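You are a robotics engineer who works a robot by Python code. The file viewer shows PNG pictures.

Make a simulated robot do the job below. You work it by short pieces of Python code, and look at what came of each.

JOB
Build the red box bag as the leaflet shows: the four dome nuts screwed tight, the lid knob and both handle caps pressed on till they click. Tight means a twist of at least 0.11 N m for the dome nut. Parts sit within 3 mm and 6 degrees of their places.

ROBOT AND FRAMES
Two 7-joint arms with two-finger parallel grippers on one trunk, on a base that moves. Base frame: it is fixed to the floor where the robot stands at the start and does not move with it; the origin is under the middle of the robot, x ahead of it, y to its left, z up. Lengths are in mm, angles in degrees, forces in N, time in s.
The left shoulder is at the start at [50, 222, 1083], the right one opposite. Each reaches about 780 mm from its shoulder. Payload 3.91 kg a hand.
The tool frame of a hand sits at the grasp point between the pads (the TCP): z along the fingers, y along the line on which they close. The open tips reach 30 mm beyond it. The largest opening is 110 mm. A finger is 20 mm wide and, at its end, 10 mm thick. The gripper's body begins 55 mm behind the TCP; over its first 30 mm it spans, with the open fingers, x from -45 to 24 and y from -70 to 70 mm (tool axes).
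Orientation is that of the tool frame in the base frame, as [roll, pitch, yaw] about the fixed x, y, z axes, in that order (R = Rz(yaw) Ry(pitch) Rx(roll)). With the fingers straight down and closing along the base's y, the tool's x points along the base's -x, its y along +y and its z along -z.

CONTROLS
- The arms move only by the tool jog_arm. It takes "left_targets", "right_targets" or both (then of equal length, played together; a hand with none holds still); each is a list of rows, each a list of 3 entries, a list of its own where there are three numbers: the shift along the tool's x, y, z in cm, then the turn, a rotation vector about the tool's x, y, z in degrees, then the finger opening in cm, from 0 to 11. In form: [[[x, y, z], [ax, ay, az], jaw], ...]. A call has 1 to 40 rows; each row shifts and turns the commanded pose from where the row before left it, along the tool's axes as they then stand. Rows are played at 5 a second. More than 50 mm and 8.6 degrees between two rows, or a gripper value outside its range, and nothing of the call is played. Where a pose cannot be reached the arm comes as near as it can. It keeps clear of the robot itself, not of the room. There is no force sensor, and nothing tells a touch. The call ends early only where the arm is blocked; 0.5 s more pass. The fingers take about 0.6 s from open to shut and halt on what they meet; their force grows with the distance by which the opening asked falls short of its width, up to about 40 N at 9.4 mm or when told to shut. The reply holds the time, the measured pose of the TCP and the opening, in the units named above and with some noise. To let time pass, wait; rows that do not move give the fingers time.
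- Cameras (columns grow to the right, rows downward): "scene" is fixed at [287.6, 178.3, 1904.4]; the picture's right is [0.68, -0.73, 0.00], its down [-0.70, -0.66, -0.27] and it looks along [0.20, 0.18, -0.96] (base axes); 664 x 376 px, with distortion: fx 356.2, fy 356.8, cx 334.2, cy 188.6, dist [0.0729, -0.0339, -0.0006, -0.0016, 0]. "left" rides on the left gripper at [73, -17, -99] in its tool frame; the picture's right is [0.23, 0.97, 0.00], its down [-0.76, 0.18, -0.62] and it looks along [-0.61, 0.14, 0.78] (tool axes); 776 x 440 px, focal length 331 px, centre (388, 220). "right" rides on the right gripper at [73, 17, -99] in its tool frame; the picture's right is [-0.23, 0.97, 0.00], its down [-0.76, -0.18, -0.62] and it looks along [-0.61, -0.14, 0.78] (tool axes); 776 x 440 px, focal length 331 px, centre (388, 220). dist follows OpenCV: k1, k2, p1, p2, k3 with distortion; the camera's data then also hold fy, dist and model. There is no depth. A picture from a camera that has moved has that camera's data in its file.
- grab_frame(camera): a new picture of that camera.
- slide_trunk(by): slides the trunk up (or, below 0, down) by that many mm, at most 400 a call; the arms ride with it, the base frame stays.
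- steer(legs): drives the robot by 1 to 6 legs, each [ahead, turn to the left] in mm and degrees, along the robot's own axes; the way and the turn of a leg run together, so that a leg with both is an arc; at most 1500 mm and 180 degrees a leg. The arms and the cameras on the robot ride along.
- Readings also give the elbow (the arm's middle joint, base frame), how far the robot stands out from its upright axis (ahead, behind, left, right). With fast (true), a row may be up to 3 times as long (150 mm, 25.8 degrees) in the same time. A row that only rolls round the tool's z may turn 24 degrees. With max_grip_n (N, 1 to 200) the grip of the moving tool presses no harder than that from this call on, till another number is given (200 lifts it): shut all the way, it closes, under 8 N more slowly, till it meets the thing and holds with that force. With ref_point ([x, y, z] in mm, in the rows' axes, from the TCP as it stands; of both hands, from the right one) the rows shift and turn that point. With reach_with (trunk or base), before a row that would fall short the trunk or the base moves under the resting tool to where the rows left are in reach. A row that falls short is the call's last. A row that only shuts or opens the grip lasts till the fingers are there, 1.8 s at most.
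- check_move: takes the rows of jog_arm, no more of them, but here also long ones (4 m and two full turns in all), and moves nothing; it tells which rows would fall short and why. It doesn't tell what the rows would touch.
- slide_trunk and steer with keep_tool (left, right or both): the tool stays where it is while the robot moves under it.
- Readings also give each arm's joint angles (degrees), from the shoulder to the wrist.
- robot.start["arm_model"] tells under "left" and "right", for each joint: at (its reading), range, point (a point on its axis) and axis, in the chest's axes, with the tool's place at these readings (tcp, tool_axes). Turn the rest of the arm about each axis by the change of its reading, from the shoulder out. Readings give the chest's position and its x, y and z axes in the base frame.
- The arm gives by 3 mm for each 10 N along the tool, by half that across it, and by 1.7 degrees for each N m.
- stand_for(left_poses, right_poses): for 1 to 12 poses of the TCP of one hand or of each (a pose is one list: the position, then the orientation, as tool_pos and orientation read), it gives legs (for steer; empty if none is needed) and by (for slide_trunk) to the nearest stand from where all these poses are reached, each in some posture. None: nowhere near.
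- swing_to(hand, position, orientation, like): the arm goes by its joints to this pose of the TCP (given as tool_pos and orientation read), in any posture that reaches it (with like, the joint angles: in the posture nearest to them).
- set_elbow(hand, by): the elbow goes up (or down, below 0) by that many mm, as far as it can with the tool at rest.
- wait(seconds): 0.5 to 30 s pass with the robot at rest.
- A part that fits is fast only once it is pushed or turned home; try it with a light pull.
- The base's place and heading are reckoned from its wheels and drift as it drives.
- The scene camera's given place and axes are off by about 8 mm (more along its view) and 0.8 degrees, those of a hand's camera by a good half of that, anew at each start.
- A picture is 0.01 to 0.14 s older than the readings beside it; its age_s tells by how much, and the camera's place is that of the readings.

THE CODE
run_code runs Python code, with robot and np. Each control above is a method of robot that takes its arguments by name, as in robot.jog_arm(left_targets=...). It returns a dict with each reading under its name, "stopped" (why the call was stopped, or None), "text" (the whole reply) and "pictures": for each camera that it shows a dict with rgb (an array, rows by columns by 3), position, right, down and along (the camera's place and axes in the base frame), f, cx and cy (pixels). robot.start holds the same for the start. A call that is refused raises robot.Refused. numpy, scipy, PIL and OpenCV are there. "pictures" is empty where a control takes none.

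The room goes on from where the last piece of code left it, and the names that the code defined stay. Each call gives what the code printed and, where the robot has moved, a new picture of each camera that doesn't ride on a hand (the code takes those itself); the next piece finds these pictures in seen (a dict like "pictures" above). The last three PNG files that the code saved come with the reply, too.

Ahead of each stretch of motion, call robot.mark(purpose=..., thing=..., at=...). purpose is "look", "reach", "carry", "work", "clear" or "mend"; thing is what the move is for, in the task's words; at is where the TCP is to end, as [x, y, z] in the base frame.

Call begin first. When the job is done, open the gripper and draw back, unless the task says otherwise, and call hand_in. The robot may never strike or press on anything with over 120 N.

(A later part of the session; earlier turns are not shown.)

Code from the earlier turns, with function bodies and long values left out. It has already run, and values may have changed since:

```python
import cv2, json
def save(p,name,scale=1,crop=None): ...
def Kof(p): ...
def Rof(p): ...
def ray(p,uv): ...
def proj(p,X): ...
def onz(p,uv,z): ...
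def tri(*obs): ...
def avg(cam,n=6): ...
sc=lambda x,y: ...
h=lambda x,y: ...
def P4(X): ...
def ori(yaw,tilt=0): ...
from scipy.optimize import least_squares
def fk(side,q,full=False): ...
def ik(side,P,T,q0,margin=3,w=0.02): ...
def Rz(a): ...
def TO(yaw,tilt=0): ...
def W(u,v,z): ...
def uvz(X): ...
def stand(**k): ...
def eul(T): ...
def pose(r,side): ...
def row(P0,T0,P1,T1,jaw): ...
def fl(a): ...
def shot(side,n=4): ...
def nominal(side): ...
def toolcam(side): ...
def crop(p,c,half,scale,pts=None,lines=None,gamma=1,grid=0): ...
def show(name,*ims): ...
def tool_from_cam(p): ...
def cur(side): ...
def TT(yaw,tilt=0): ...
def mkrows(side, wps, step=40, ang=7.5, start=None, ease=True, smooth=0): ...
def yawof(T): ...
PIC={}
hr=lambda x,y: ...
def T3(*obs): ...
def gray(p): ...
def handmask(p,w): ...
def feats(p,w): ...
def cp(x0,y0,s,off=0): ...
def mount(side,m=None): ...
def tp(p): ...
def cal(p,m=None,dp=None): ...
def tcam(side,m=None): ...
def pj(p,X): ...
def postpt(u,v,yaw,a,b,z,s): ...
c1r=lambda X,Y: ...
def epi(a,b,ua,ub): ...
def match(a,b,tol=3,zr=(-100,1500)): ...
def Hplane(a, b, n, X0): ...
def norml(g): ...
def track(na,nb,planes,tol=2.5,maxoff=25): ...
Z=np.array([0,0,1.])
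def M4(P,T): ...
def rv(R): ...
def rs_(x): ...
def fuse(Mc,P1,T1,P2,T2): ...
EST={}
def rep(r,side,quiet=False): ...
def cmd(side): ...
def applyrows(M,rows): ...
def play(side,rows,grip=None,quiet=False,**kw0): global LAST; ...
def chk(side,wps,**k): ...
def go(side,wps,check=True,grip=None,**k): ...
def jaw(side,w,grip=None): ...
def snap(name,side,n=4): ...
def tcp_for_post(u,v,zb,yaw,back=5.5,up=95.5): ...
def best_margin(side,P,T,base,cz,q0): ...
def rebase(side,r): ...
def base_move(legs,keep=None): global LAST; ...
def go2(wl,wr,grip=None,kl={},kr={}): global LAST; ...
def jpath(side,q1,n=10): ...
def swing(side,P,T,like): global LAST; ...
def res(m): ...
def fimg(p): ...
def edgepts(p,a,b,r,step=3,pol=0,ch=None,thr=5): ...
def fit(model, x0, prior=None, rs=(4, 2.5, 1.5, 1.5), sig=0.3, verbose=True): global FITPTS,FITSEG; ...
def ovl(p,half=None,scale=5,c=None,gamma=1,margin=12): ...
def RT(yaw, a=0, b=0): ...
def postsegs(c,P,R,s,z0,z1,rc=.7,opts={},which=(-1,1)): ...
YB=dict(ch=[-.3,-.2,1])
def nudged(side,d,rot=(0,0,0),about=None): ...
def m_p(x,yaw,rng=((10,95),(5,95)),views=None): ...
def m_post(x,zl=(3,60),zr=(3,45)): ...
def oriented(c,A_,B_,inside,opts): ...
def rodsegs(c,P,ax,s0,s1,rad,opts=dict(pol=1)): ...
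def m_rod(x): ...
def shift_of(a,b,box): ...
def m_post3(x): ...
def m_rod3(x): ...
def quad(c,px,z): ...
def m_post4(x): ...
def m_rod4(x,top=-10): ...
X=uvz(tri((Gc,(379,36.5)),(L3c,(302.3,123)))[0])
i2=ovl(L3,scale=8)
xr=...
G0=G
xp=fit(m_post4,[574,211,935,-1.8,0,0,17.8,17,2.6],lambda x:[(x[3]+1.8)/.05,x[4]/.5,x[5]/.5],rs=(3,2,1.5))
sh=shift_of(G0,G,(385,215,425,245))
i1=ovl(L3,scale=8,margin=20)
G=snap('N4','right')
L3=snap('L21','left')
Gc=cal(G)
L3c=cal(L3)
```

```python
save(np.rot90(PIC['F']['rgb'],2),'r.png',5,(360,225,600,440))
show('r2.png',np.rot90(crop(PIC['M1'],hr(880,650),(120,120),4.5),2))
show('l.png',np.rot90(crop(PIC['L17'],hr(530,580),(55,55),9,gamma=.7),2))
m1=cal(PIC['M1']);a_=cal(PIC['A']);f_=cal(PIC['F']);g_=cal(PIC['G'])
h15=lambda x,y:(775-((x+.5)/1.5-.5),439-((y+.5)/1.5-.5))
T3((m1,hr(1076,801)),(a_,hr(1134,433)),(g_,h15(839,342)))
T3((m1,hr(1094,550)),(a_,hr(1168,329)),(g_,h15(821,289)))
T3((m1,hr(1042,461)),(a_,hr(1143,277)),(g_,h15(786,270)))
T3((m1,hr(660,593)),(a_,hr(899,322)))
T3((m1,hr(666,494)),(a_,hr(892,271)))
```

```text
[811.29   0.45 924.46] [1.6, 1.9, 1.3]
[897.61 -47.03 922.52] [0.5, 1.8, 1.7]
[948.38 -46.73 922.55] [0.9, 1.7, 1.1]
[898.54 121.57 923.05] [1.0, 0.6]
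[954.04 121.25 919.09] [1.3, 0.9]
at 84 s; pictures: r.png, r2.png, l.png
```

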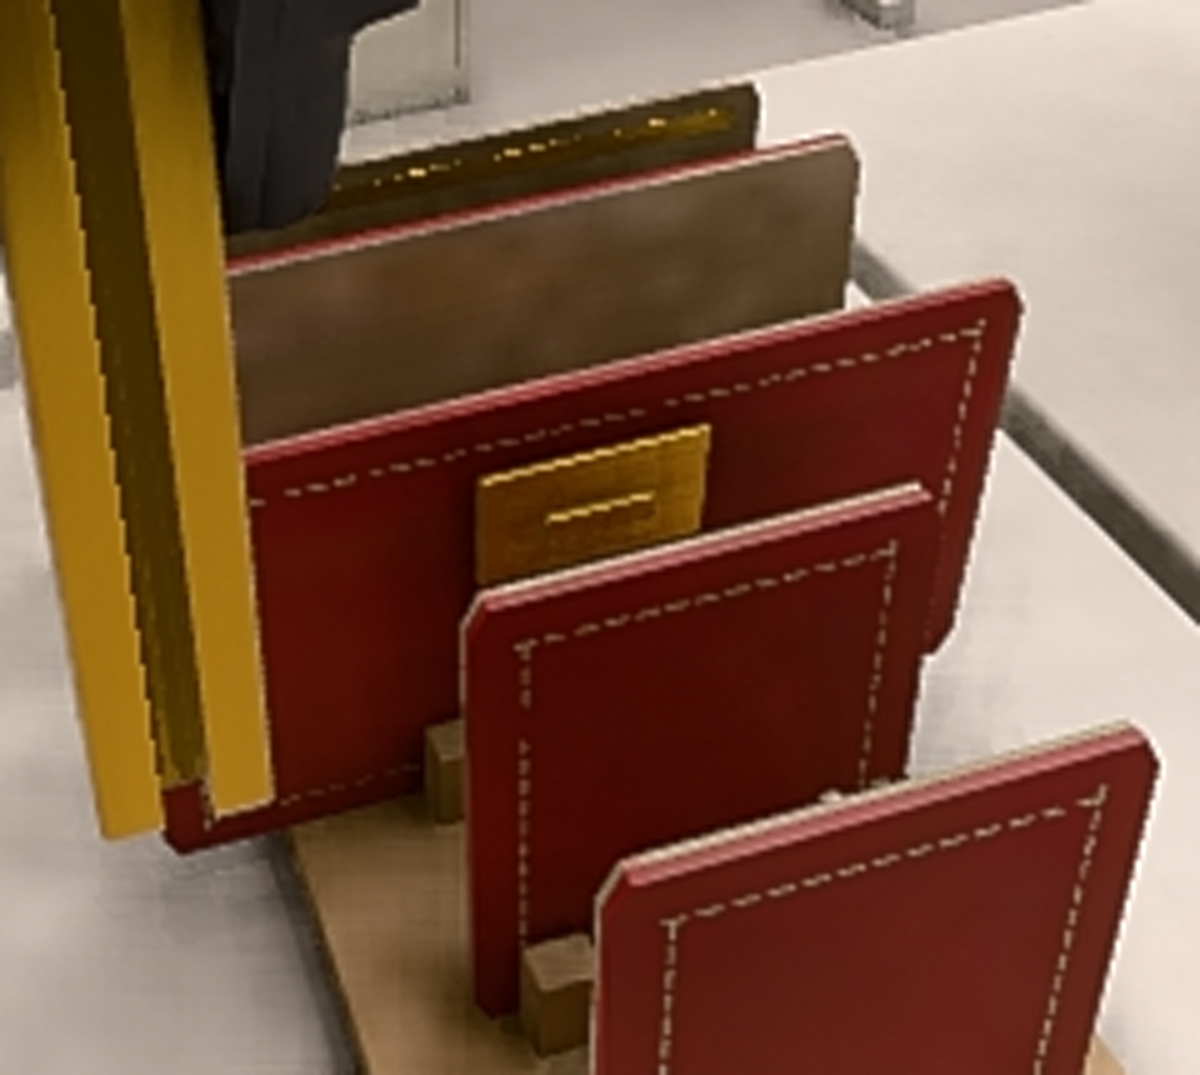

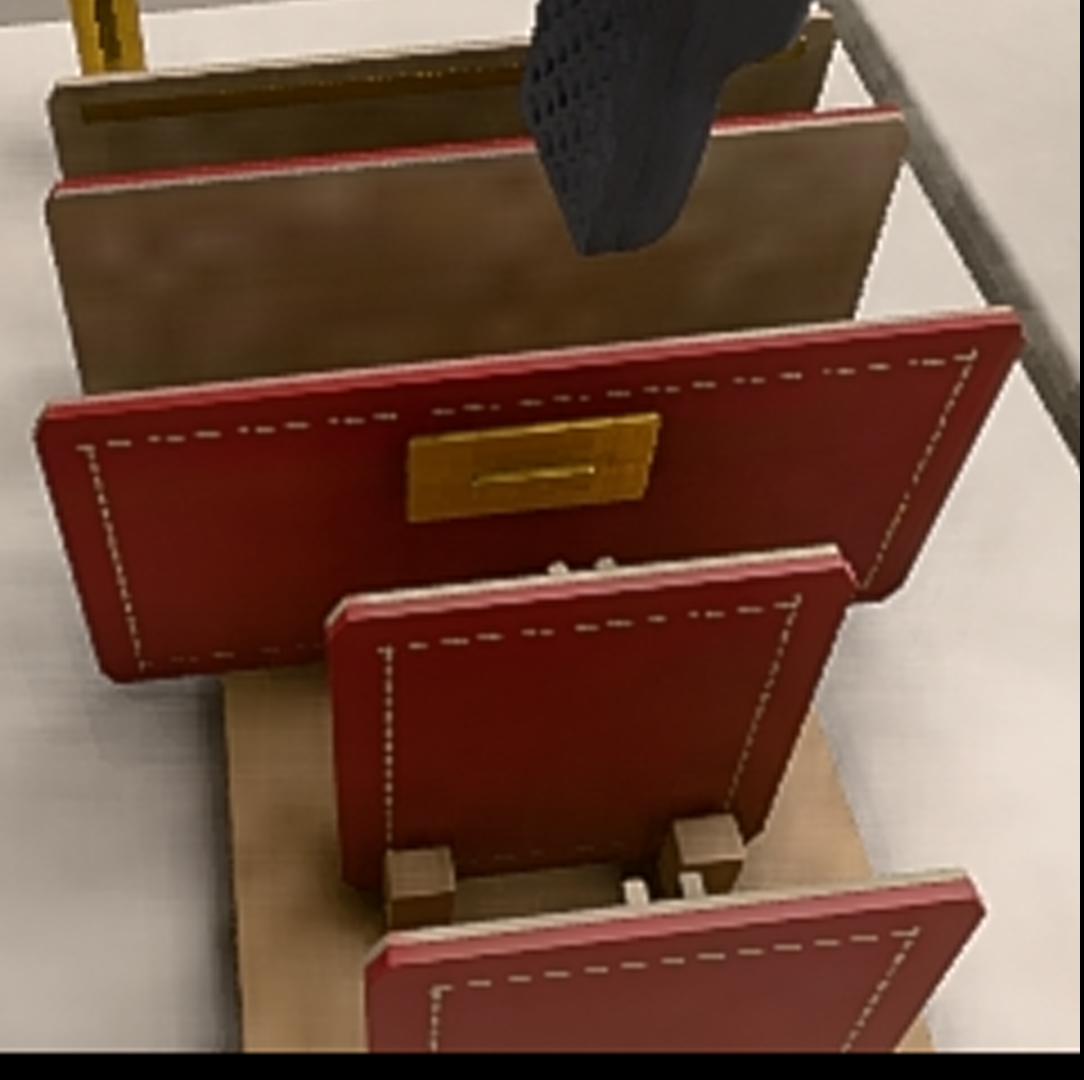

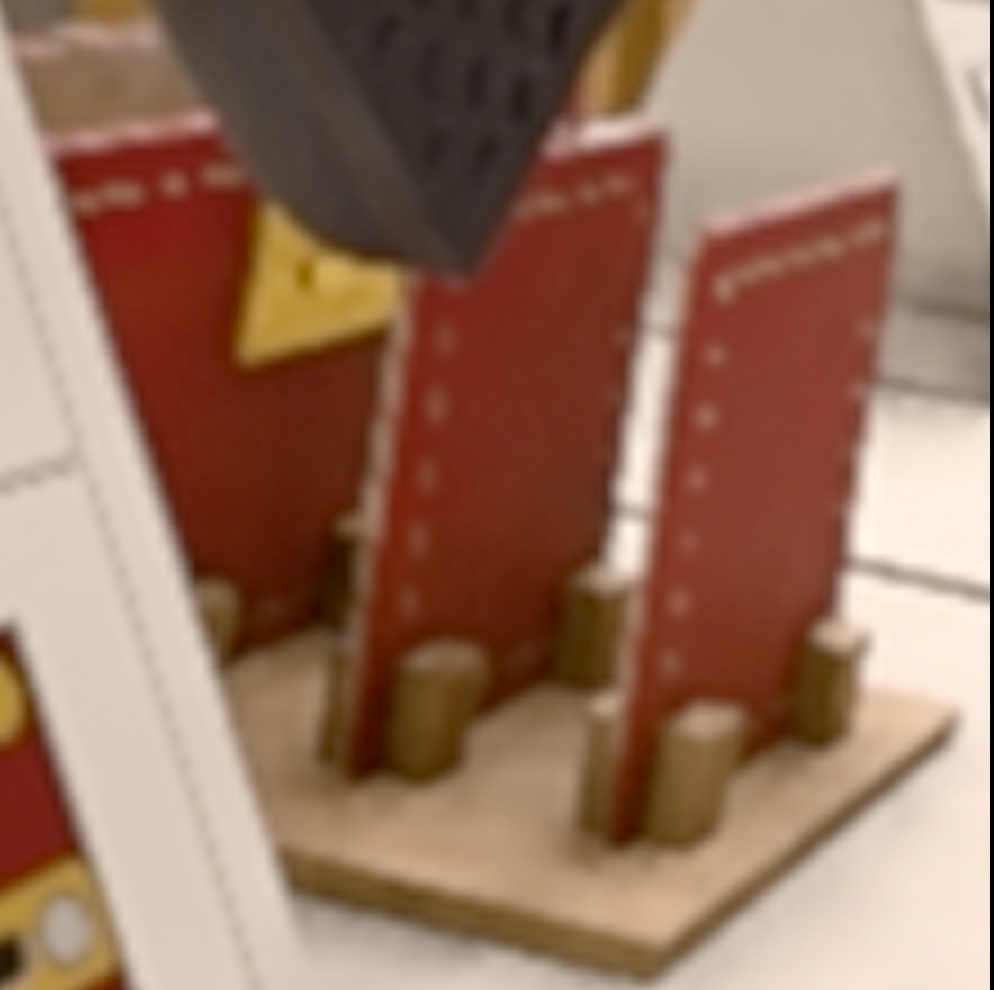

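```python
robot.mark(purpose='clear',thing='last corner post',at=fl(W(584,210,995)))
play('right',[[[0,0,0],[0,0,0],4.2]],quiet=True)
robot.mark(purpose='reach',thing='first end panel',at=fl(W(814,39,920)))
P,T=cmd('right')
r=go('right',[(P+W(0,0,66),None,42,30),(W(700,130,1010),TT(-140,14),38),(W(814,39,972),TT(-90,0),34)],smooth=1)
G=snap('P1','right');Gc=cal(G)
show('r.png',crop(G,(400,140),(130,135),3.3,grid=20))
```

```text
right cmd [814.0, 39.0, 972.0] yaw -90.0 | cam-cmd [0.7, -0.2, 1.0] rd-cmd [0.3, 0.1, -0.1] rot [-0.15, -0.11, 0.18] w 34.4 q [98, 84, -98, 104, -89, 90, -40] elb [612.0, -169.0, 1162.0] cz 1159.9 t 88.0
at 88 s; pictures: scene, r.png
```

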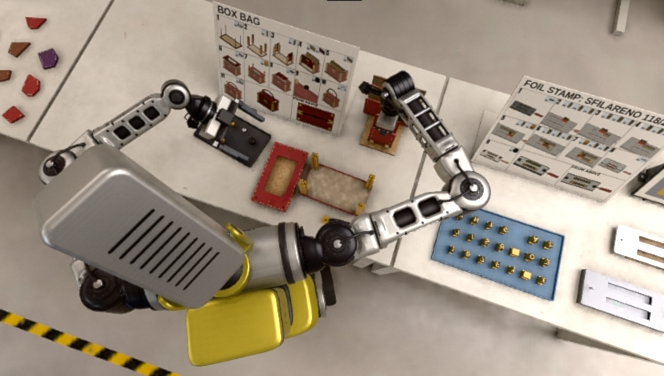

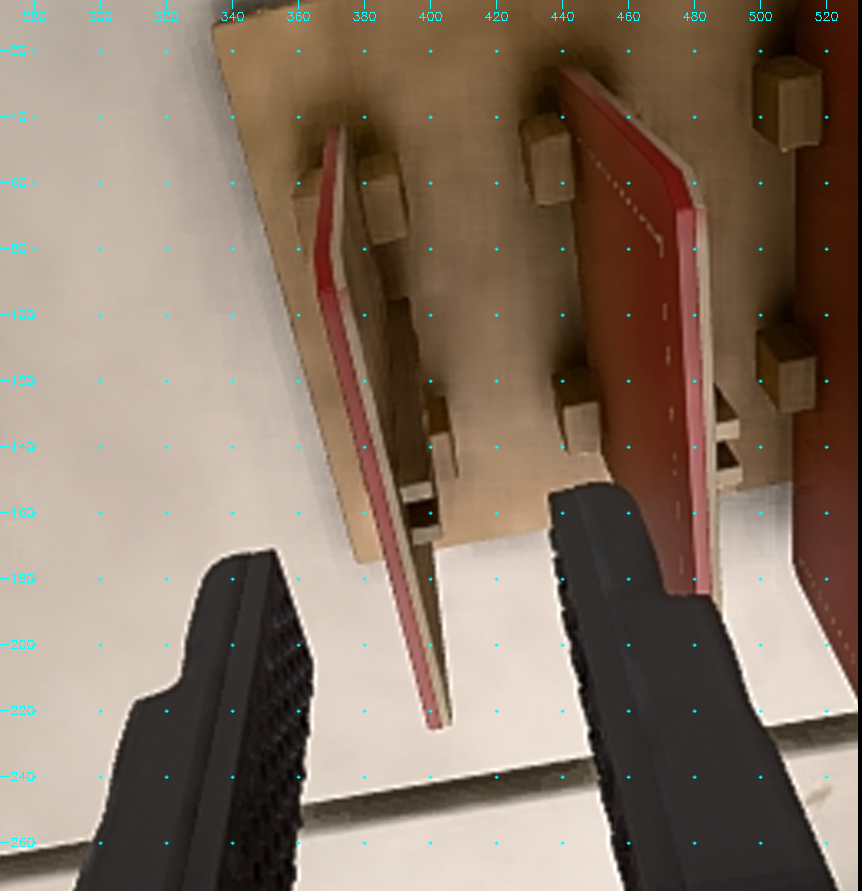

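```python
show('r.png',crop(G,(378,70),(20,35),12,grid=10,gamma=.7),crop(G,(397,190),(20,42),11,grid=10,gamma=.7),crop(G,(462,50),(28,30),10,grid=10,gamma=.7))
m1=cal(PIC['M1']);cm=lambda X,Y:cp(215,-6,4.5)(1079-X,1079-Y)
print(hr(880,650),cm(965,872),hr(1071,800))
```

```text
(335.25, 114.25) (239.94444444444446, 39.611111111111114) (239.75, 39.25)
at 88 s; pictures: r.png
```

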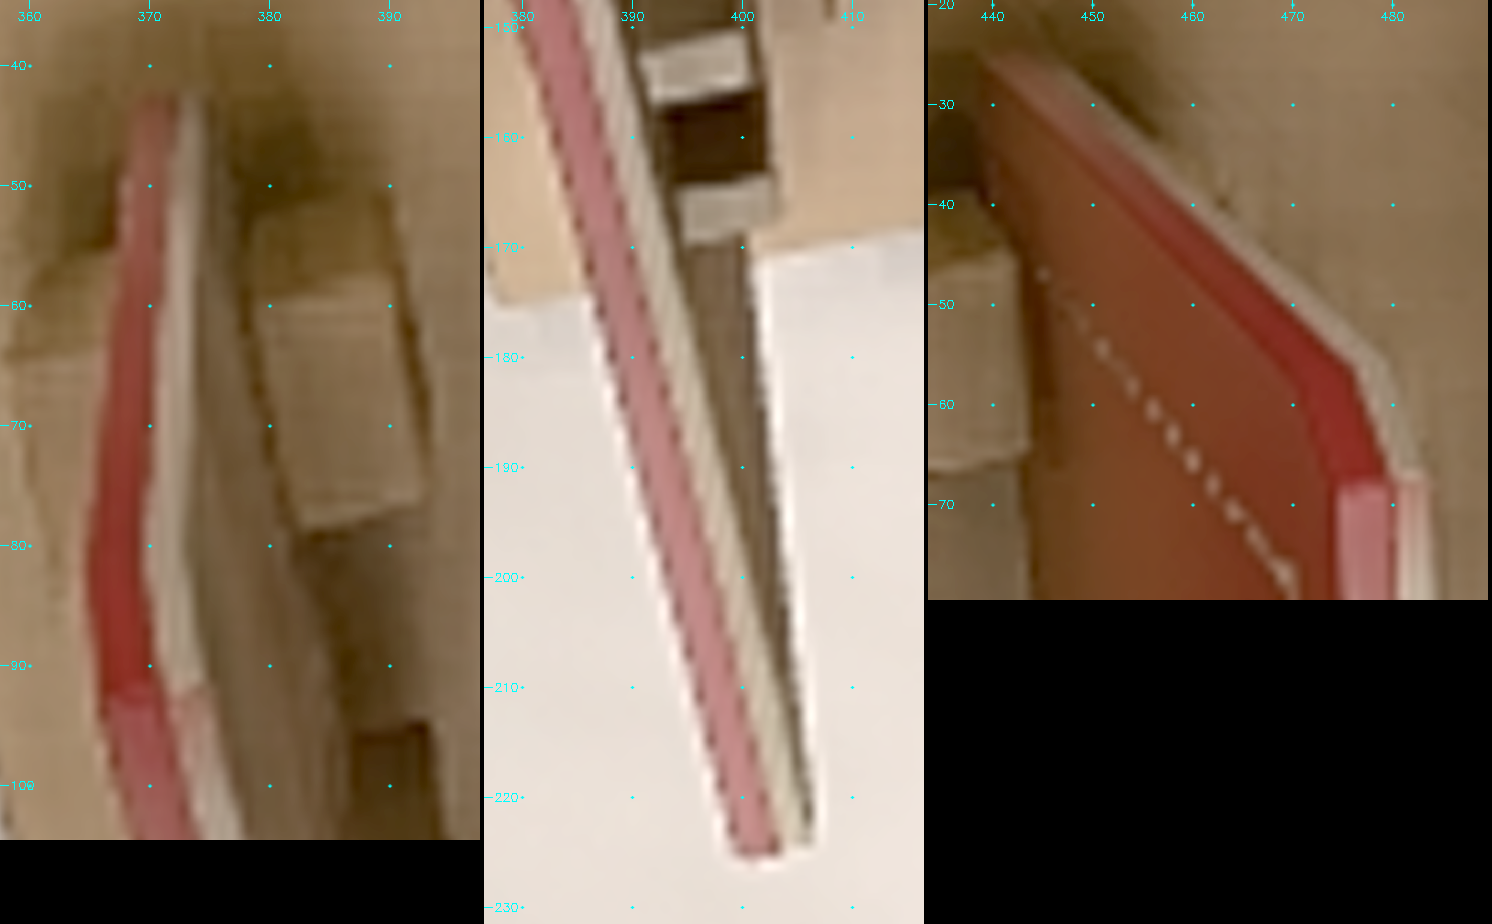

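```python
T3((Gc,(374.6,91.8)),(m1,cm(386,931)));T3((Gc,(406.5,224.2)),(m1,cm(962,868)))
T3((Gc,(483.2,66.8)),(m1,cm(345,596)))
T3((Gc,(400.5,150.3)),(m1,cm(634,879)));T3((Gc,(402.8,167.3)),(m1,cm(697,873)))
for uv in [(366.2,93.3),(374.6,91.8),(399.6,225.6),(406.5,224.2),(474.5,68.3),(483.2,66.8)]: print(uv,uvz(onz(Gc,uv,924)))
for uv in [(369,43),(374.7,42.3),(438.8,26),(444.5,24.5)]: print(uv,uvz(onz(Gc,uv,829)))
for uv in [(390.8,152.5),(400,150.3),(392,157),(401,154.8),(393.8,165.3),(402.3,163.3),(394.8,169.7),(403,167.5)]: print(uv,uvz(onz(Gc,uv,920)))
```

```text
[811.97  75.2  927.47] [0.8, 0.6]
[811.42   2.   926.31] [0.4, 0.4]
[856.27  74.94 927.62] [0.5, 0.3]
[816.81  42.13 918.91] [0.6, 0.5]
[816.09  34.07 921.08] [0.0, 0.0]
(366.2, 93.3) [808.1   74.08 924.  ]
(374.6, 91.8) [811.74  73.89 924.  ]
(399.6, 225.6) [807.33  -0.24 924.  ]
(406.5, 224.2) [811.3  -0.1 924. ]
(474.5, 68.3) [853.67  73.92 924.  ]
(483.2, 66.8) [857.15  73.71 924.  ]
(369, 43) [805.39  77.07 829.  ]
(374.7, 42.3) [809.09  76.64 829.  ]
(438.8, 26) [850.66  76.57 829.  ]
(444.5, 24.5) [854.25  76.59 829.  ]
(390.8, 152.5) [811.88  42.82 920.  ]
(400, 150.3) [816.51  42.98 920.  ]
(392, 157) [811.92  40.3  920.  ]
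(401, 154.8) [816.51  40.5  920.  ]
(393.8, 165.3) [811.81  35.58 920.  ]
(402.3, 163.3) [816.21  35.75 920.  ]
(394.8, 169.7) [811.77  33.01 920.  ]
(403, 167.5) [816.09  33.33 920.  ]
at 88 s; pictures: none, as the robot has not moved
```

```python
off=uvz(cmd('right')[0]-EST['right'][0]);print(off)
r=go('right',[(W(810.5+off[0],38.5+off[1],955),TT(-90.4,0),30,22),(W(809.9+off[0],38.5+off[1],923),None,24,20)])
jaw('right',0)
G=snap('P2','right');Gc=cal(G)
show('r.png',crop(G,(400,160),(100,135),3.3,grid=20,gamma=.8))
```

```text
[-0.23  0.   -0.2 ]
right cmd [809.7, 38.5, 923.0] yaw -90.4 | cam-cmd [0.7, 2.4, 0.8] rd-cmd [0.4, 0.5, -0.2] rot [0.09, -0.08, 0.16] w 23.5 q [92, 84, -101, 105, -92, 81, -39] elb [615.0, -168.0, 1158.0] cz 1159.9 t 89.5 
right cmd [809.7, 38.5, 923.0] yaw -90.4 | cam-cmd [0.7, 2.5, 0.8] rd-cmd [0.3, 0.5, -0.2] rot [0.09, -0.09, 0.16] w 7.7 q [92, 84, -101, 105, -92, 81, -39] elb [615.0, -168.0, 1158.0] cz 1159.9 t 90.1
at 90 s; pictures: scene, r.png
```

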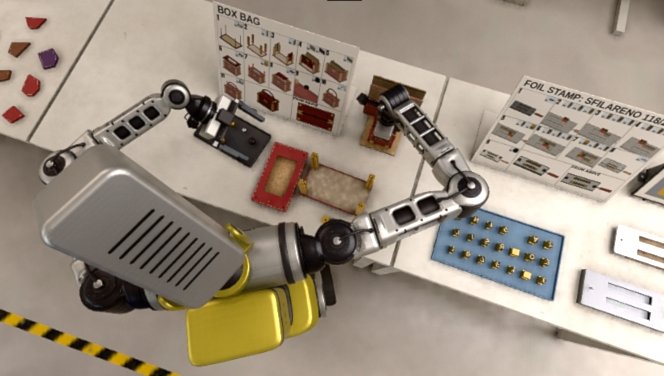

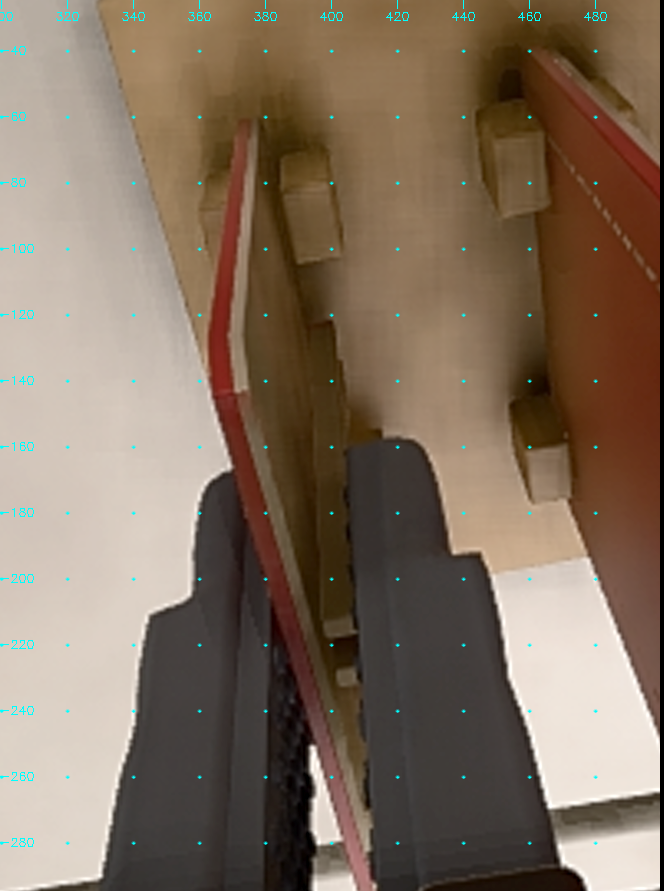

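```python
robot.mark(purpose='carry',thing='first end panel into the left posts',at=fl(W(620,207,927)))
P,T=cmd('right')
wps=[(P+W(0,0,30),None,None,18),(W(790,50,1010),TT(-97)),(W(720,115,1052),TT(-135)),(W(621,207,1046),TT(-181.9))]
print(chk('right',wps+[(W(621,207,927),None)])[1])
r=go('right',wps,smooth=1)
G=snap('P3','right');L3=snap('L22','left');Gc=cal(G);L3c=cal(L3)
save(G,'r2.png',2)
show('r.png',crop(G,(375,90),(45,70),6,grid=10),crop(L3,pj(L3c,W(619,210,945)),(75,55),6,grid=10))
```

```text
every row is in reach
right cmd [621.0, 207.0, 1046.0] yaw 178.1 | cam-cmd [2.1, -0.1, 1.2] rd-cmd [0.4, -0.1, 1.7] rot [0.23, -0.09, -0.01] w 7.7 q [112, 60, -95, 136, -72, 92, 108] elb [682.0, -76.0, 1218.0] cz 1158.0 t 93.7
at 94 s; pictures: scene, r2.png, r.png
```

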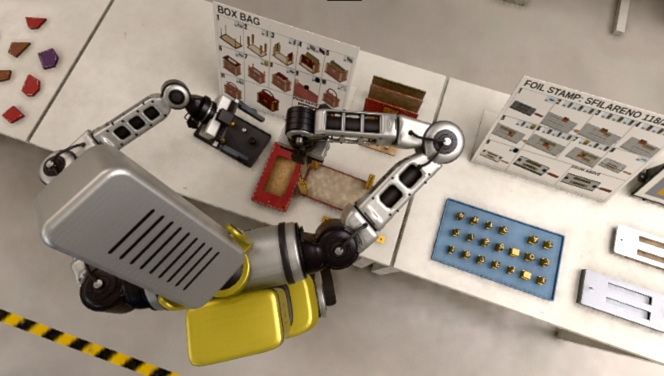

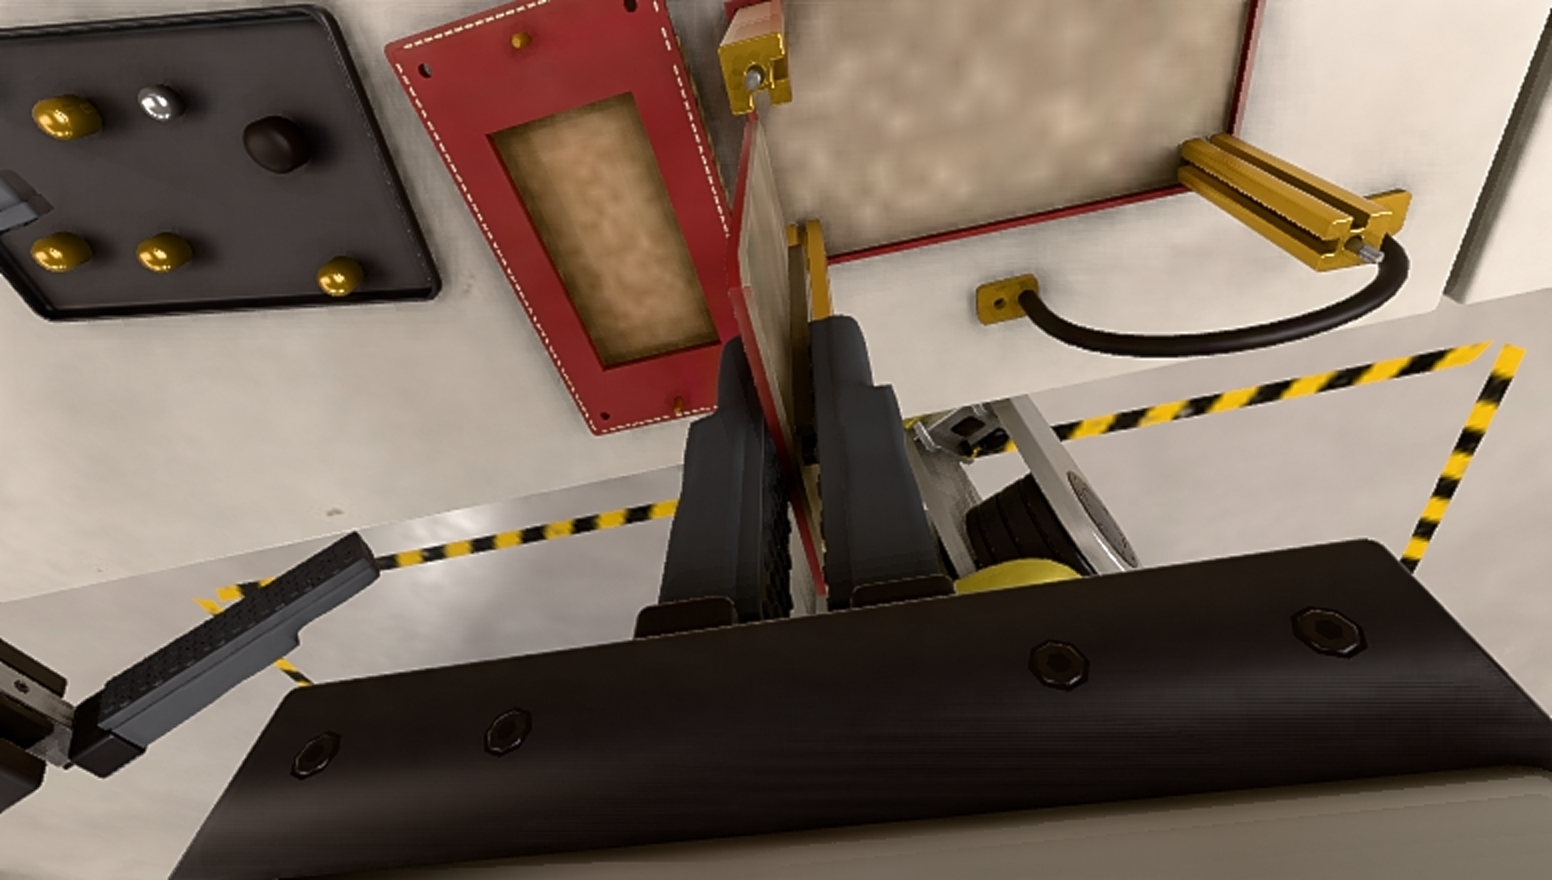

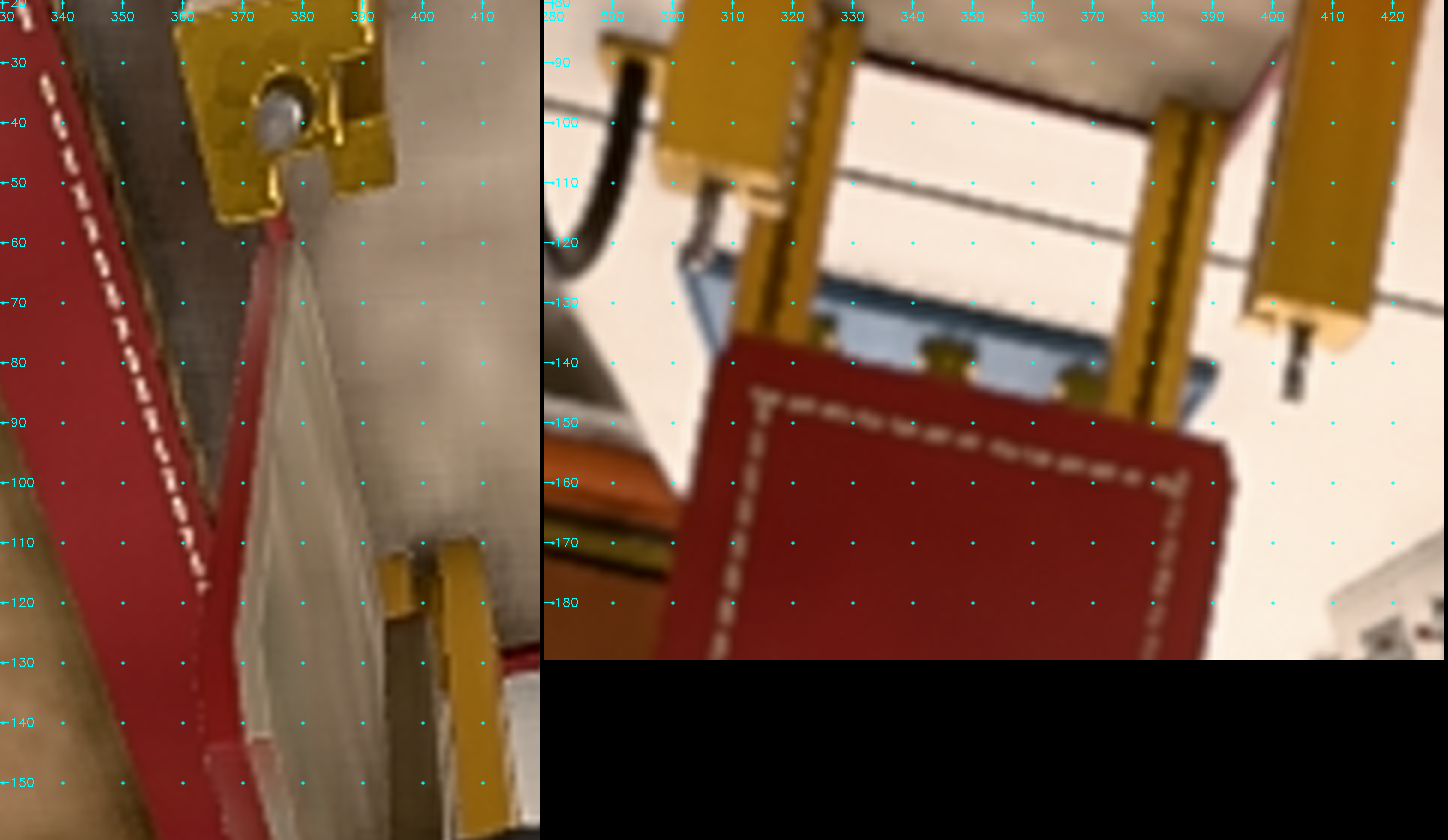

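```python
RG=dict(ch=[1,-1,0],thr=2)
def m_endpanel(x,G_=None,L_=None):
    # x: u,v,z,yaw,ta,tb,hw ; local: X along u, Y along v (red at +Y), Z up
    P=W(*x[:3]);R=RT(x[3],x[4],x[5]);hw=x[6];Q=lambda *a:P+R@np.array(a,float);o=[]
    o+=[(L3c,Q(hw,2,6),Q(hw,2,60),dict(ch=[0,.5,.5])),(L3c,Q(-hw,2,6),Q(-hw,2,20),dict(ch=[0,.5,.5])),(L3c,Q(-32,2,0),Q(32,2,0),dict(ch=[0,1,0]))]
    return o
def m_inhand(x,c,hw=39.6,H=99):
    # tool frame: x0, y0 (mid-plane), z bottom, rot about tool x,y,z ; red at -y
    R=cv2.Rodrigues(np.radians(x[3:6]))[0];Q=lambda a,b,h:np.array(x[:3])+R@np.array([a,b,-h]);t=x[6];bd=x[7]
    return [(c,Q(hw,-t/2,6),Q(hw,-t/2,H-6),RG),(c,Q(hw,bd,6),Q(hw,bd,H-6),RG),(c,Q(hw,t/2,6),Q(hw,t/2,H-6),{}),
            (c,Q(hw-5,bd,H),Q(-30,bd,H),RG),(c,Q(hw-5,-t/2,H),Q(15,-t/2,H),RG),(c,Q(hw-5,t/2,H),Q(0,t/2,H),{})]
def tview(p): return dict(tcam(p['side']),rgb=p['rgb'])
tv=tview(PIC['P2'])
xh=fit(lambda x:m_inhand(x,tv),[0,-2.25,95.5,0,0,0,4,.3],lambda x:[x[0]/.7,(x[2]-95.5)/.7,x[4]/.2,x[3]/1,x[5]/1],rs=(2.5,1.5,1.2));print(xh)
i1=ovl(PIC['P2'])
xl=fit(m_endpanel,[620,209.3,951,-1.9,0,0,39.6],lambda x:[(x[1]-209.3)/.01,(x[3]+1.9)/.01,x[4]/.01],rs=(4,2,1.5));print(xl)
i2=ovl(L3)
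def m_Lposts(x):
    o=[]
    for u,v in [(x[0],208),(x[1],211)]: o+=rodsegs(L3c,W(u,v,943.5),Z,-9,-2,1.7,dict(pol=1,step=1.5))
    return o
print(fit(m_Lposts,[664,574],rs=(2,1.2)))
def m_Lposts2(x):
    return postsegs(L3c,W(x[0],208,831),RT(-1.9),x[2],60,95,opts=YB)+postsegs(L3c,W(x[1],211,831),RT(-1.9),x[2],30,85,opts=YB,which=(-1,))
print(fit(m_Lposts2,[664,574,17],rs=(2,1.2)))
show('r.png',i1,i2,ovl(L3),crop(G,(378,40),(25,28),12,grid=10))
```

```text
22:-0.07/0.11 22:0.10/0.08 22:-0.01/0.12 47:-0.02/0.07 17:0.38/0.29 29:0.04/0.21
[-1.01 -3.08 95.36  0.61  0.05  0.08  3.43  0.32]
18:0.03/0.12 5:-0.03/0.03 24:0.01/0.16
[619.23 209.3  953.56  -1.9   -0.    -0.17  39.09]
5:-0.19/0.07 5:-0.39/0.21 5:-0.11/0.14 5:-0.08/0.17
[664.66 575.38]
12:-0.02/0.04 12:-0.01/0.04 0
[  664.44 11725.04    16.73]
at 94 s; pictures: none, as the robot has not moved
```

```python
show('r.png',i1,i2,crop(G,(378,40),(25,28),14,grid=10))
show('r2.png',crop(G,(400,130),(25,32),12,grid=10),crop(G,(655,100),(70,45),6,grid=10))
```

```text
at 94 s; pictures: r.png, r2.png
```

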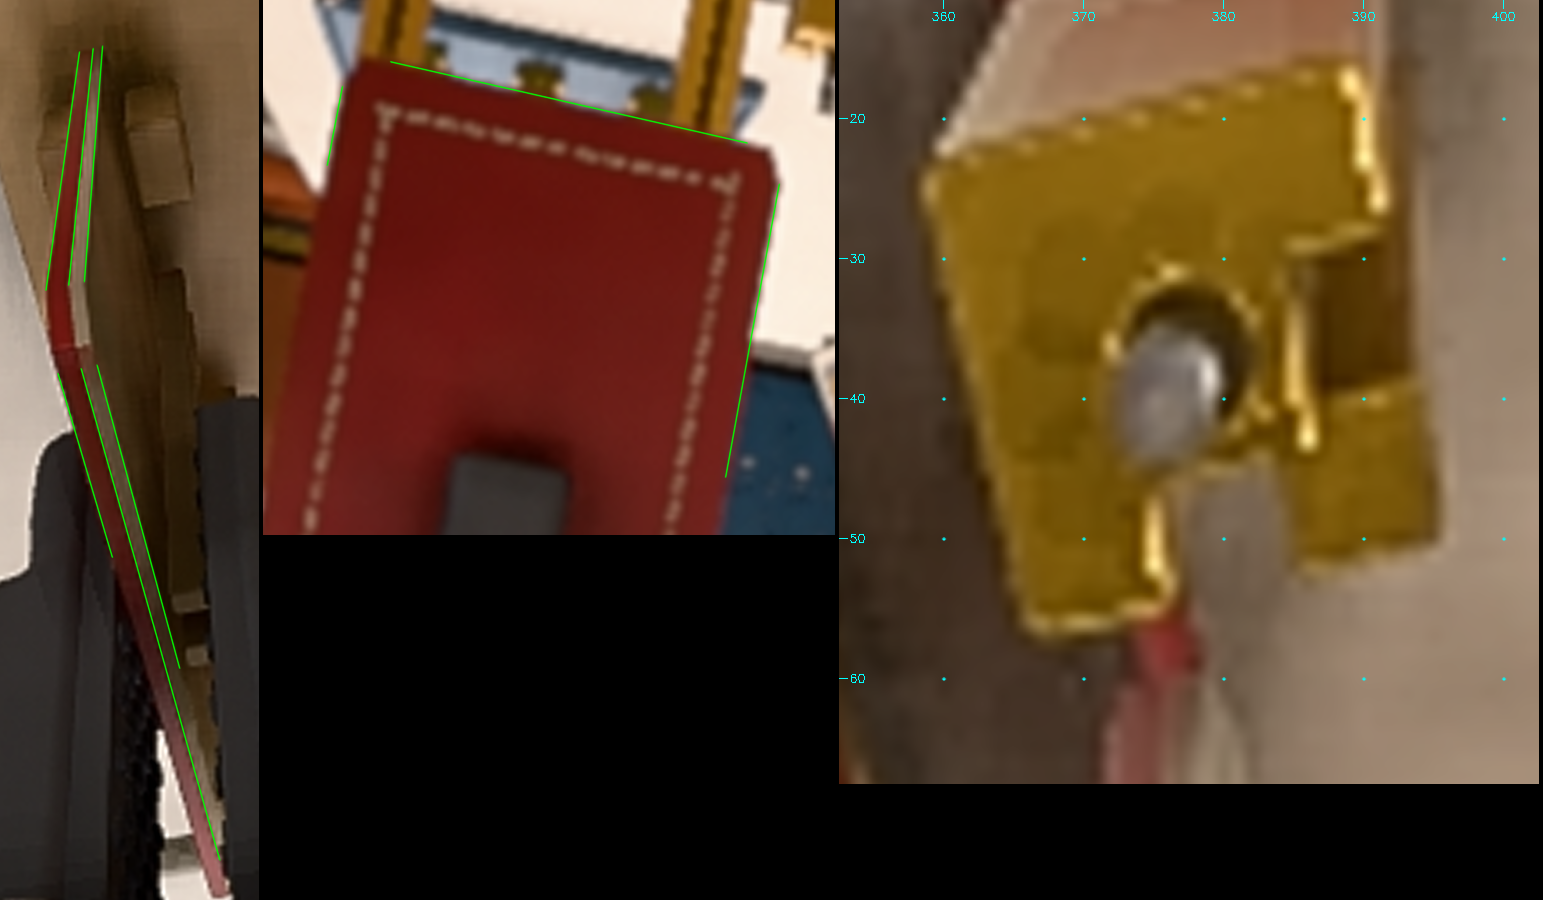

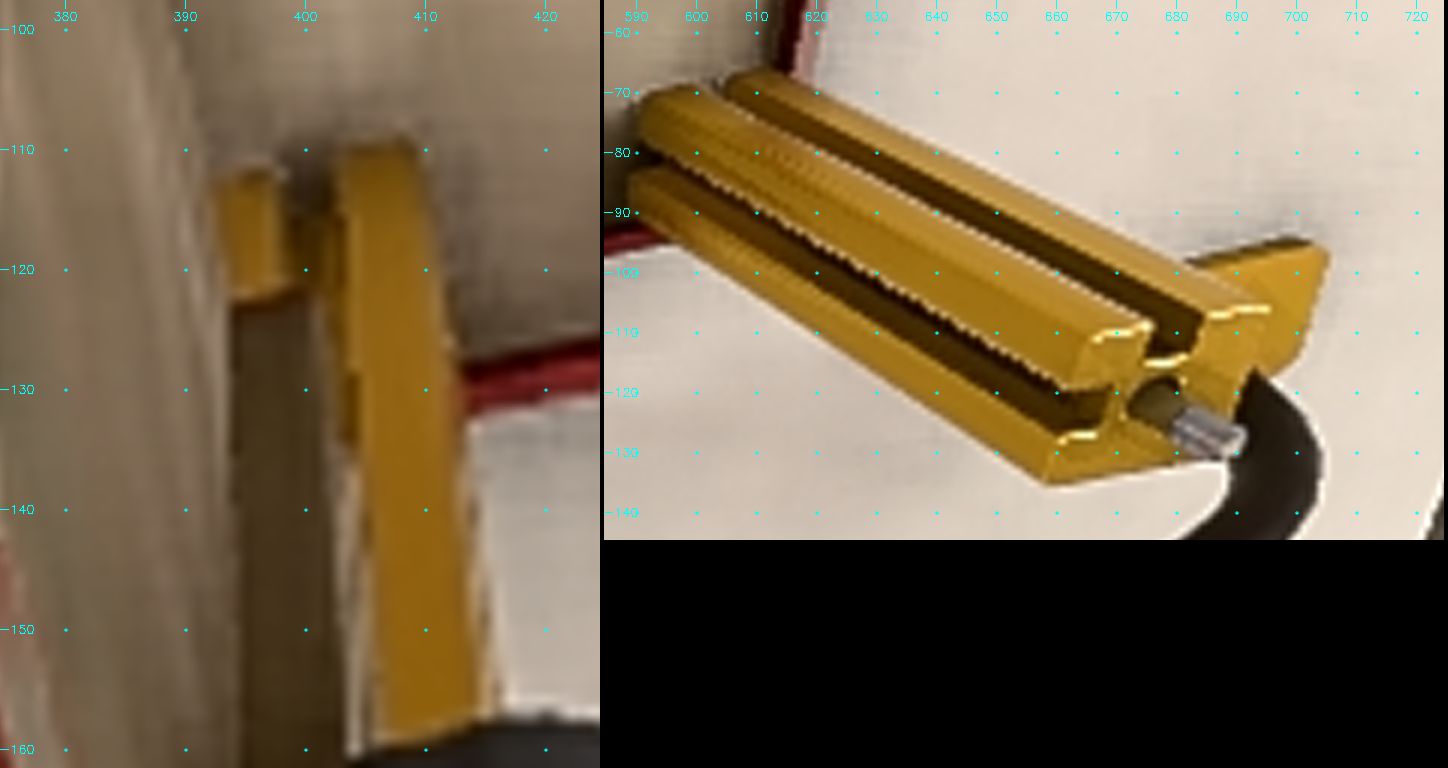

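```python
tv=tview(G)
xh=fit(lambda x:m_inhand(x,tv),xh,lambda x:[(x[0]+.5)/.7,(x[2]-95.4)/.5,x[4]/.2,x[3]/1,x[5]/1],rs=(1.5,1.2));print(xh)
P,T=G['P'],G['T'];R=cv2.Rodrigues(np.radians(xh[3:6]))[0]
for a,h_ in [(39.6,0),(-39.6,0),(39.6,99)]: print('panel',uvz(P+T@(xh[:3]+R@[a,0,-h_])))
for uv in [(373.6,57),(381,58.5)]: print('corner',uvz(onz(Gc,uv,955)))
print('FL groove',uvz(onz(Gc,[(376.6,54.8),(385.2,52.7),(375.8,46),(383.5,44.3),(376.9,37)],931)))
print('FL corners',uvz(onz(Gc,[(358.3,23),(389.8,15.3),(395.8,50.5),(365.6,57.3)],931)))
print('NL groove',uvz(onz(Gc,[(398,112.3),(402.7,110.8),(409.3,109.3)],831.5)))
print('NR',uvz(onz(Gc,[(675.5,121)],931)))
show('r.png',ovl(G),crop(G,(378,62),(14,16),20,grid=5))
```

```text
16:-0.03/0.29 19:-0.04/0.10 17:0.26/0.32 45:0.02/0.06 17:-0.01/0.15 27:-0.04/0.20
[-5.78 -4.4  95.38  1.26 -2.33 -0.23  3.7   0.4 ]
panel [655.63 210.73 949.8 ]
panel [576.52 213.01 952.92]
panel [ 659.46  208.1  1048.69]
corner [661.49 209.41 955.  ]
corner [659.81 205.88 955.  ]
FL groove [[657.59 209.8  931.  ]
 [657.39 204.65 931.  ]
 [662.16 208.96 931.  ]
 [661.87 204.44 931.  ]
 [666.41 207.08 931.  ]]
FL corners [[675.67 215.14 931.  ]
 [674.72 197.32 931.  ]
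 [656.93 198.4  931.  ]
 [657.96 216.42 931.  ]]
NL groove [[585.69 213.09 831.5 ]
 [585.95 208.43 831.5 ]
 [585.76 202.06 831.5 ]]
NR [569.61  31.81 931.  ]
at 94 s; pictures: r.png
```

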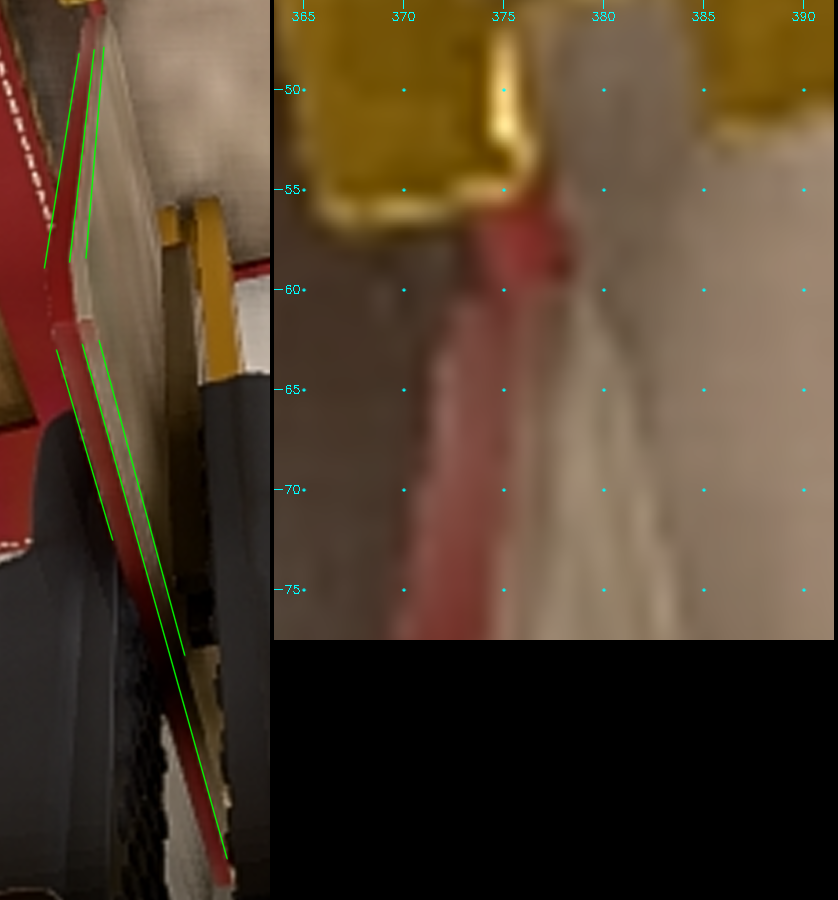

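```python
def fit(model,x0,prior=None,rs=(4,2.5,1.5,1.5),sig=.3,verbose=True):
    x=np.array(x0,float)
    for r in rs:
        segs=model(x); ms=[edgepts(s[0],pj(s[0],s[1]),pj(s[0],s[2]),r,**(s[3] if len(s)>3 else {})) for s in segs]
        def parts(x):
            o=[]
            for s,m in zip(model(x),ms):
                a,b=pj(s[0],s[1]),pj(s[0],s[2]);t=(b-a)/np.linalg.norm(b-a);o.append((m-a)@np.array([-t[1],t[0]]))
            return o
        xs=x.copy()
        def f(x):
            e=np.concatenate([o/sig*min(1,np.sqrt(8/max(1,len(o)))) for o in parts(x)])
            e=np.sign(e)*np.sqrt(np.log1p(e*e)) if r<3 else e/(1+e*e)**.25
            return np.concatenate([e,prior(x) if prior else [],(x-xs)/30])
        x=xs+least_squares(lambda d:f(xs+d-1),np.ones(len(x)),x_scale=1.).x-1
    global FITSEG,FITPTS; FITSEG=model(x);FITPTS=ms
    if verbose: print(' '.join('%d:%.2f/%.2f'%(len(o),np.median(o),1.48*np.median(abs(o-np.median(o)))) if len(o) else '0' for o in parts(x)))
    return x
xh=fit(lambda x:m_inhand(x,tv),[-.7,-3.08,95.4,.6,0,0,3.6,.3],lambda x:[(x[0]+.6)/.1,(x[2]-95.4)/.1,x[4]/.02,x[3]/1,x[5]/1],rs=(1.5,1.2));print(xh)
R=cv2.Rodrigues(np.radians(xh[3:6]))[0]
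for a,h_ in [(39.6,0),(-39.6,0),(39.6,99)]: print('panel',uvz(P+T@(xh[:3]+R@[a,0,-h_])))
print('corner',uvz(onz(Gc,[(372.5,61.5),(378.8,60.3)],954.5)))
print('bottom edge inner',uvz(onz(Gc,[(381,64),(384,75),(392.5,112)],951.5)))
```

```text
20:-0.22/0.28 22:-0.10/0.11 20:0.60/0.29 44:0.09/0.08 16:0.07/0.15 25:-0.14/0.24
[-0.66 -2.45 95.37  0.14  0.    0.17  3.65  0.42]
panel [660.69 208.31 951.41]
panel [581.55 211.19 951.32]
panel [ 660.55  207.74 1050.41]
corner [[659.46 210.64 954.5 ]
 [659.17 207.28 954.5 ]]
bottom edge inner [[656.5  206.9  951.5 ]
 [650.71 206.82 951.5 ]
 [629.71 207.43 951.5 ]]
at 94 s; pictures: none, as the robot has not moved
```

```python
r=go('right',[nudged('right',(.7,-1.05,-18),(0,0,-.35))],step=12)
G=snap('P4','right');L3=snap('L23','left');Gc=cal(G);L3c=cal(L3)
show('r.png',crop(G,(380,55),(25,28),14,grid=5),crop(L3,pj(L3c,W(619,210,935)),(70,40),6,grid=10))
xl=fit(m_endpanel,[620,208.3,935.5,-2.2,0,0,39.1],lambda x:[(x[1]-208.3)/.01,(x[3]+2.2)/.01,x[4]/.01],rs=(3,2,1.5));print(xl)
```

```text
right cmd [621.7, 205.9, 1028.0] yaw 177.7 | cam-cmd [1.3, -0.9, 1.0] rd-cmd [-1.2, 0.2, 0.8] rot [0.25, -0.01, -0.01] w 7.7 q [110, 60, -96, 137, -76, 90, 108] elb [682.0, -76.0, 1210.0] cz 1158.0 t 94.5 
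18:0.01/0.08 5:-0.03/0.11 24:0.02/0.08
[618.36 208.3  935.58  -2.2   -0.     0.1   39.03]
at 95 s; pictures: scene, r.png
```

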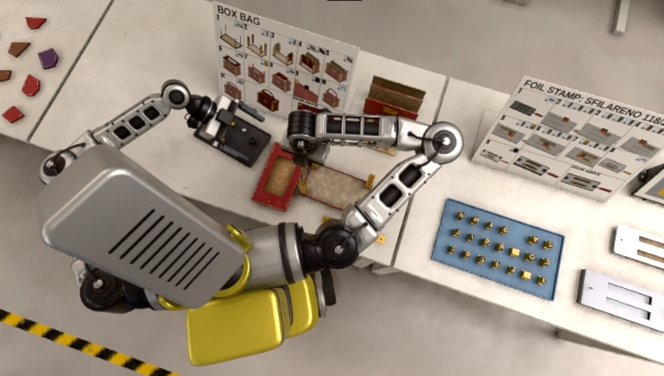

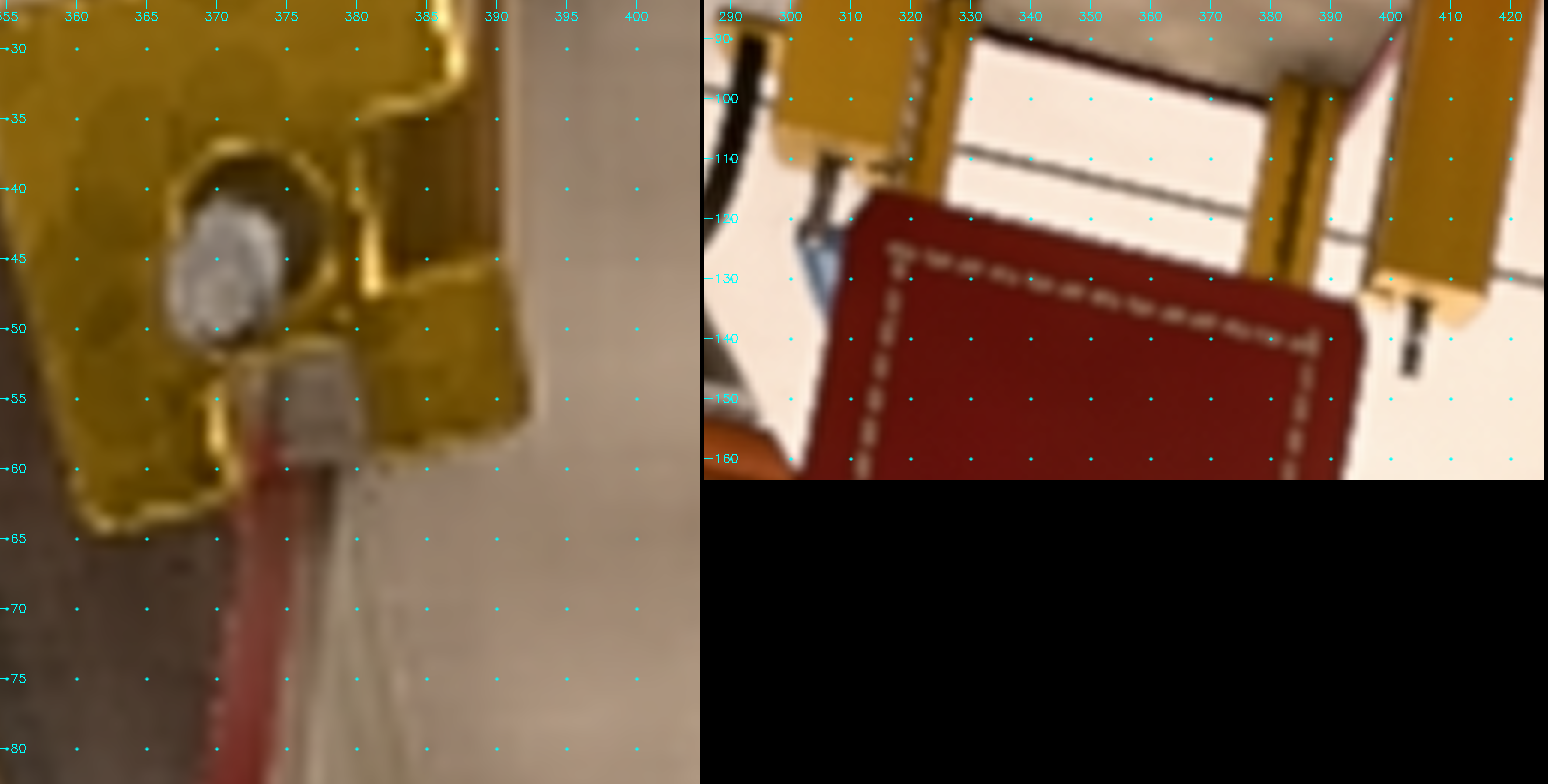

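```python
G0=G
r=go('right',[nudged('right',(1.8,-.05,-1.5))+(None,2),nudged('right',(1.8,-.05,-12))+(None,5)])
G=snap('P5','right');L3=snap('L24','left');Gc=cal(G);L3c=cal(L3)
show('r.png',crop(G,(380,60),(25,32),12,grid=5),crop(L3,pj(L3c,W(619,210,935)),(70,40),6,grid=10))
def m_e2(x):
    P=W(*x[:3]);R=RT(x[3],x[4],x[5]);hw=x[6];Q=lambda *a:P+R@np.array(a,float)
    return [(L3c,Q(hw,2,28),Q(hw,2,60),dict(ch=[0,.5,.5])),(L3c,Q(-hw,2,25),Q(-hw,2,38),dict(ch=[0,.5,.5])),(L3c,Q(-28,2,0),Q(28,2,0),dict(ch=[0,1,0]))]
xl=fit(m_e2,[620,208.3,924,-2.2,0,0,39.1],lambda x:[(x[1]-208.3)/.01,(x[3]+2.2)/.01,x[4]/.01],rs=(4,2,1.5));print(xl,shift_of(G0,G,(360,115,385,175)))
```

```text
right cmd [623.5, 205.9, 1016.0] yaw 177.7 | cam-cmd [1.6, -0.7, 0.4] rd-cmd [-0.1, -0.8, 1.3] rot [0.23, -0.03, 0.01] w 7.7 q [108, 61, -97, 137, -78, 89, 108] elb [681.0, -78.0, 1205.0] cz 1158.0 t 95.9 
11:-0.01/0.10 4:0.03/0.11 21:0.01/0.04
[620.78 208.3  923.23  -2.2   -0.     0.01  39.27] (np.float64(0.06), np.float64(0.03), 0.92)
at 96 s; pictures: scene, r.png
```

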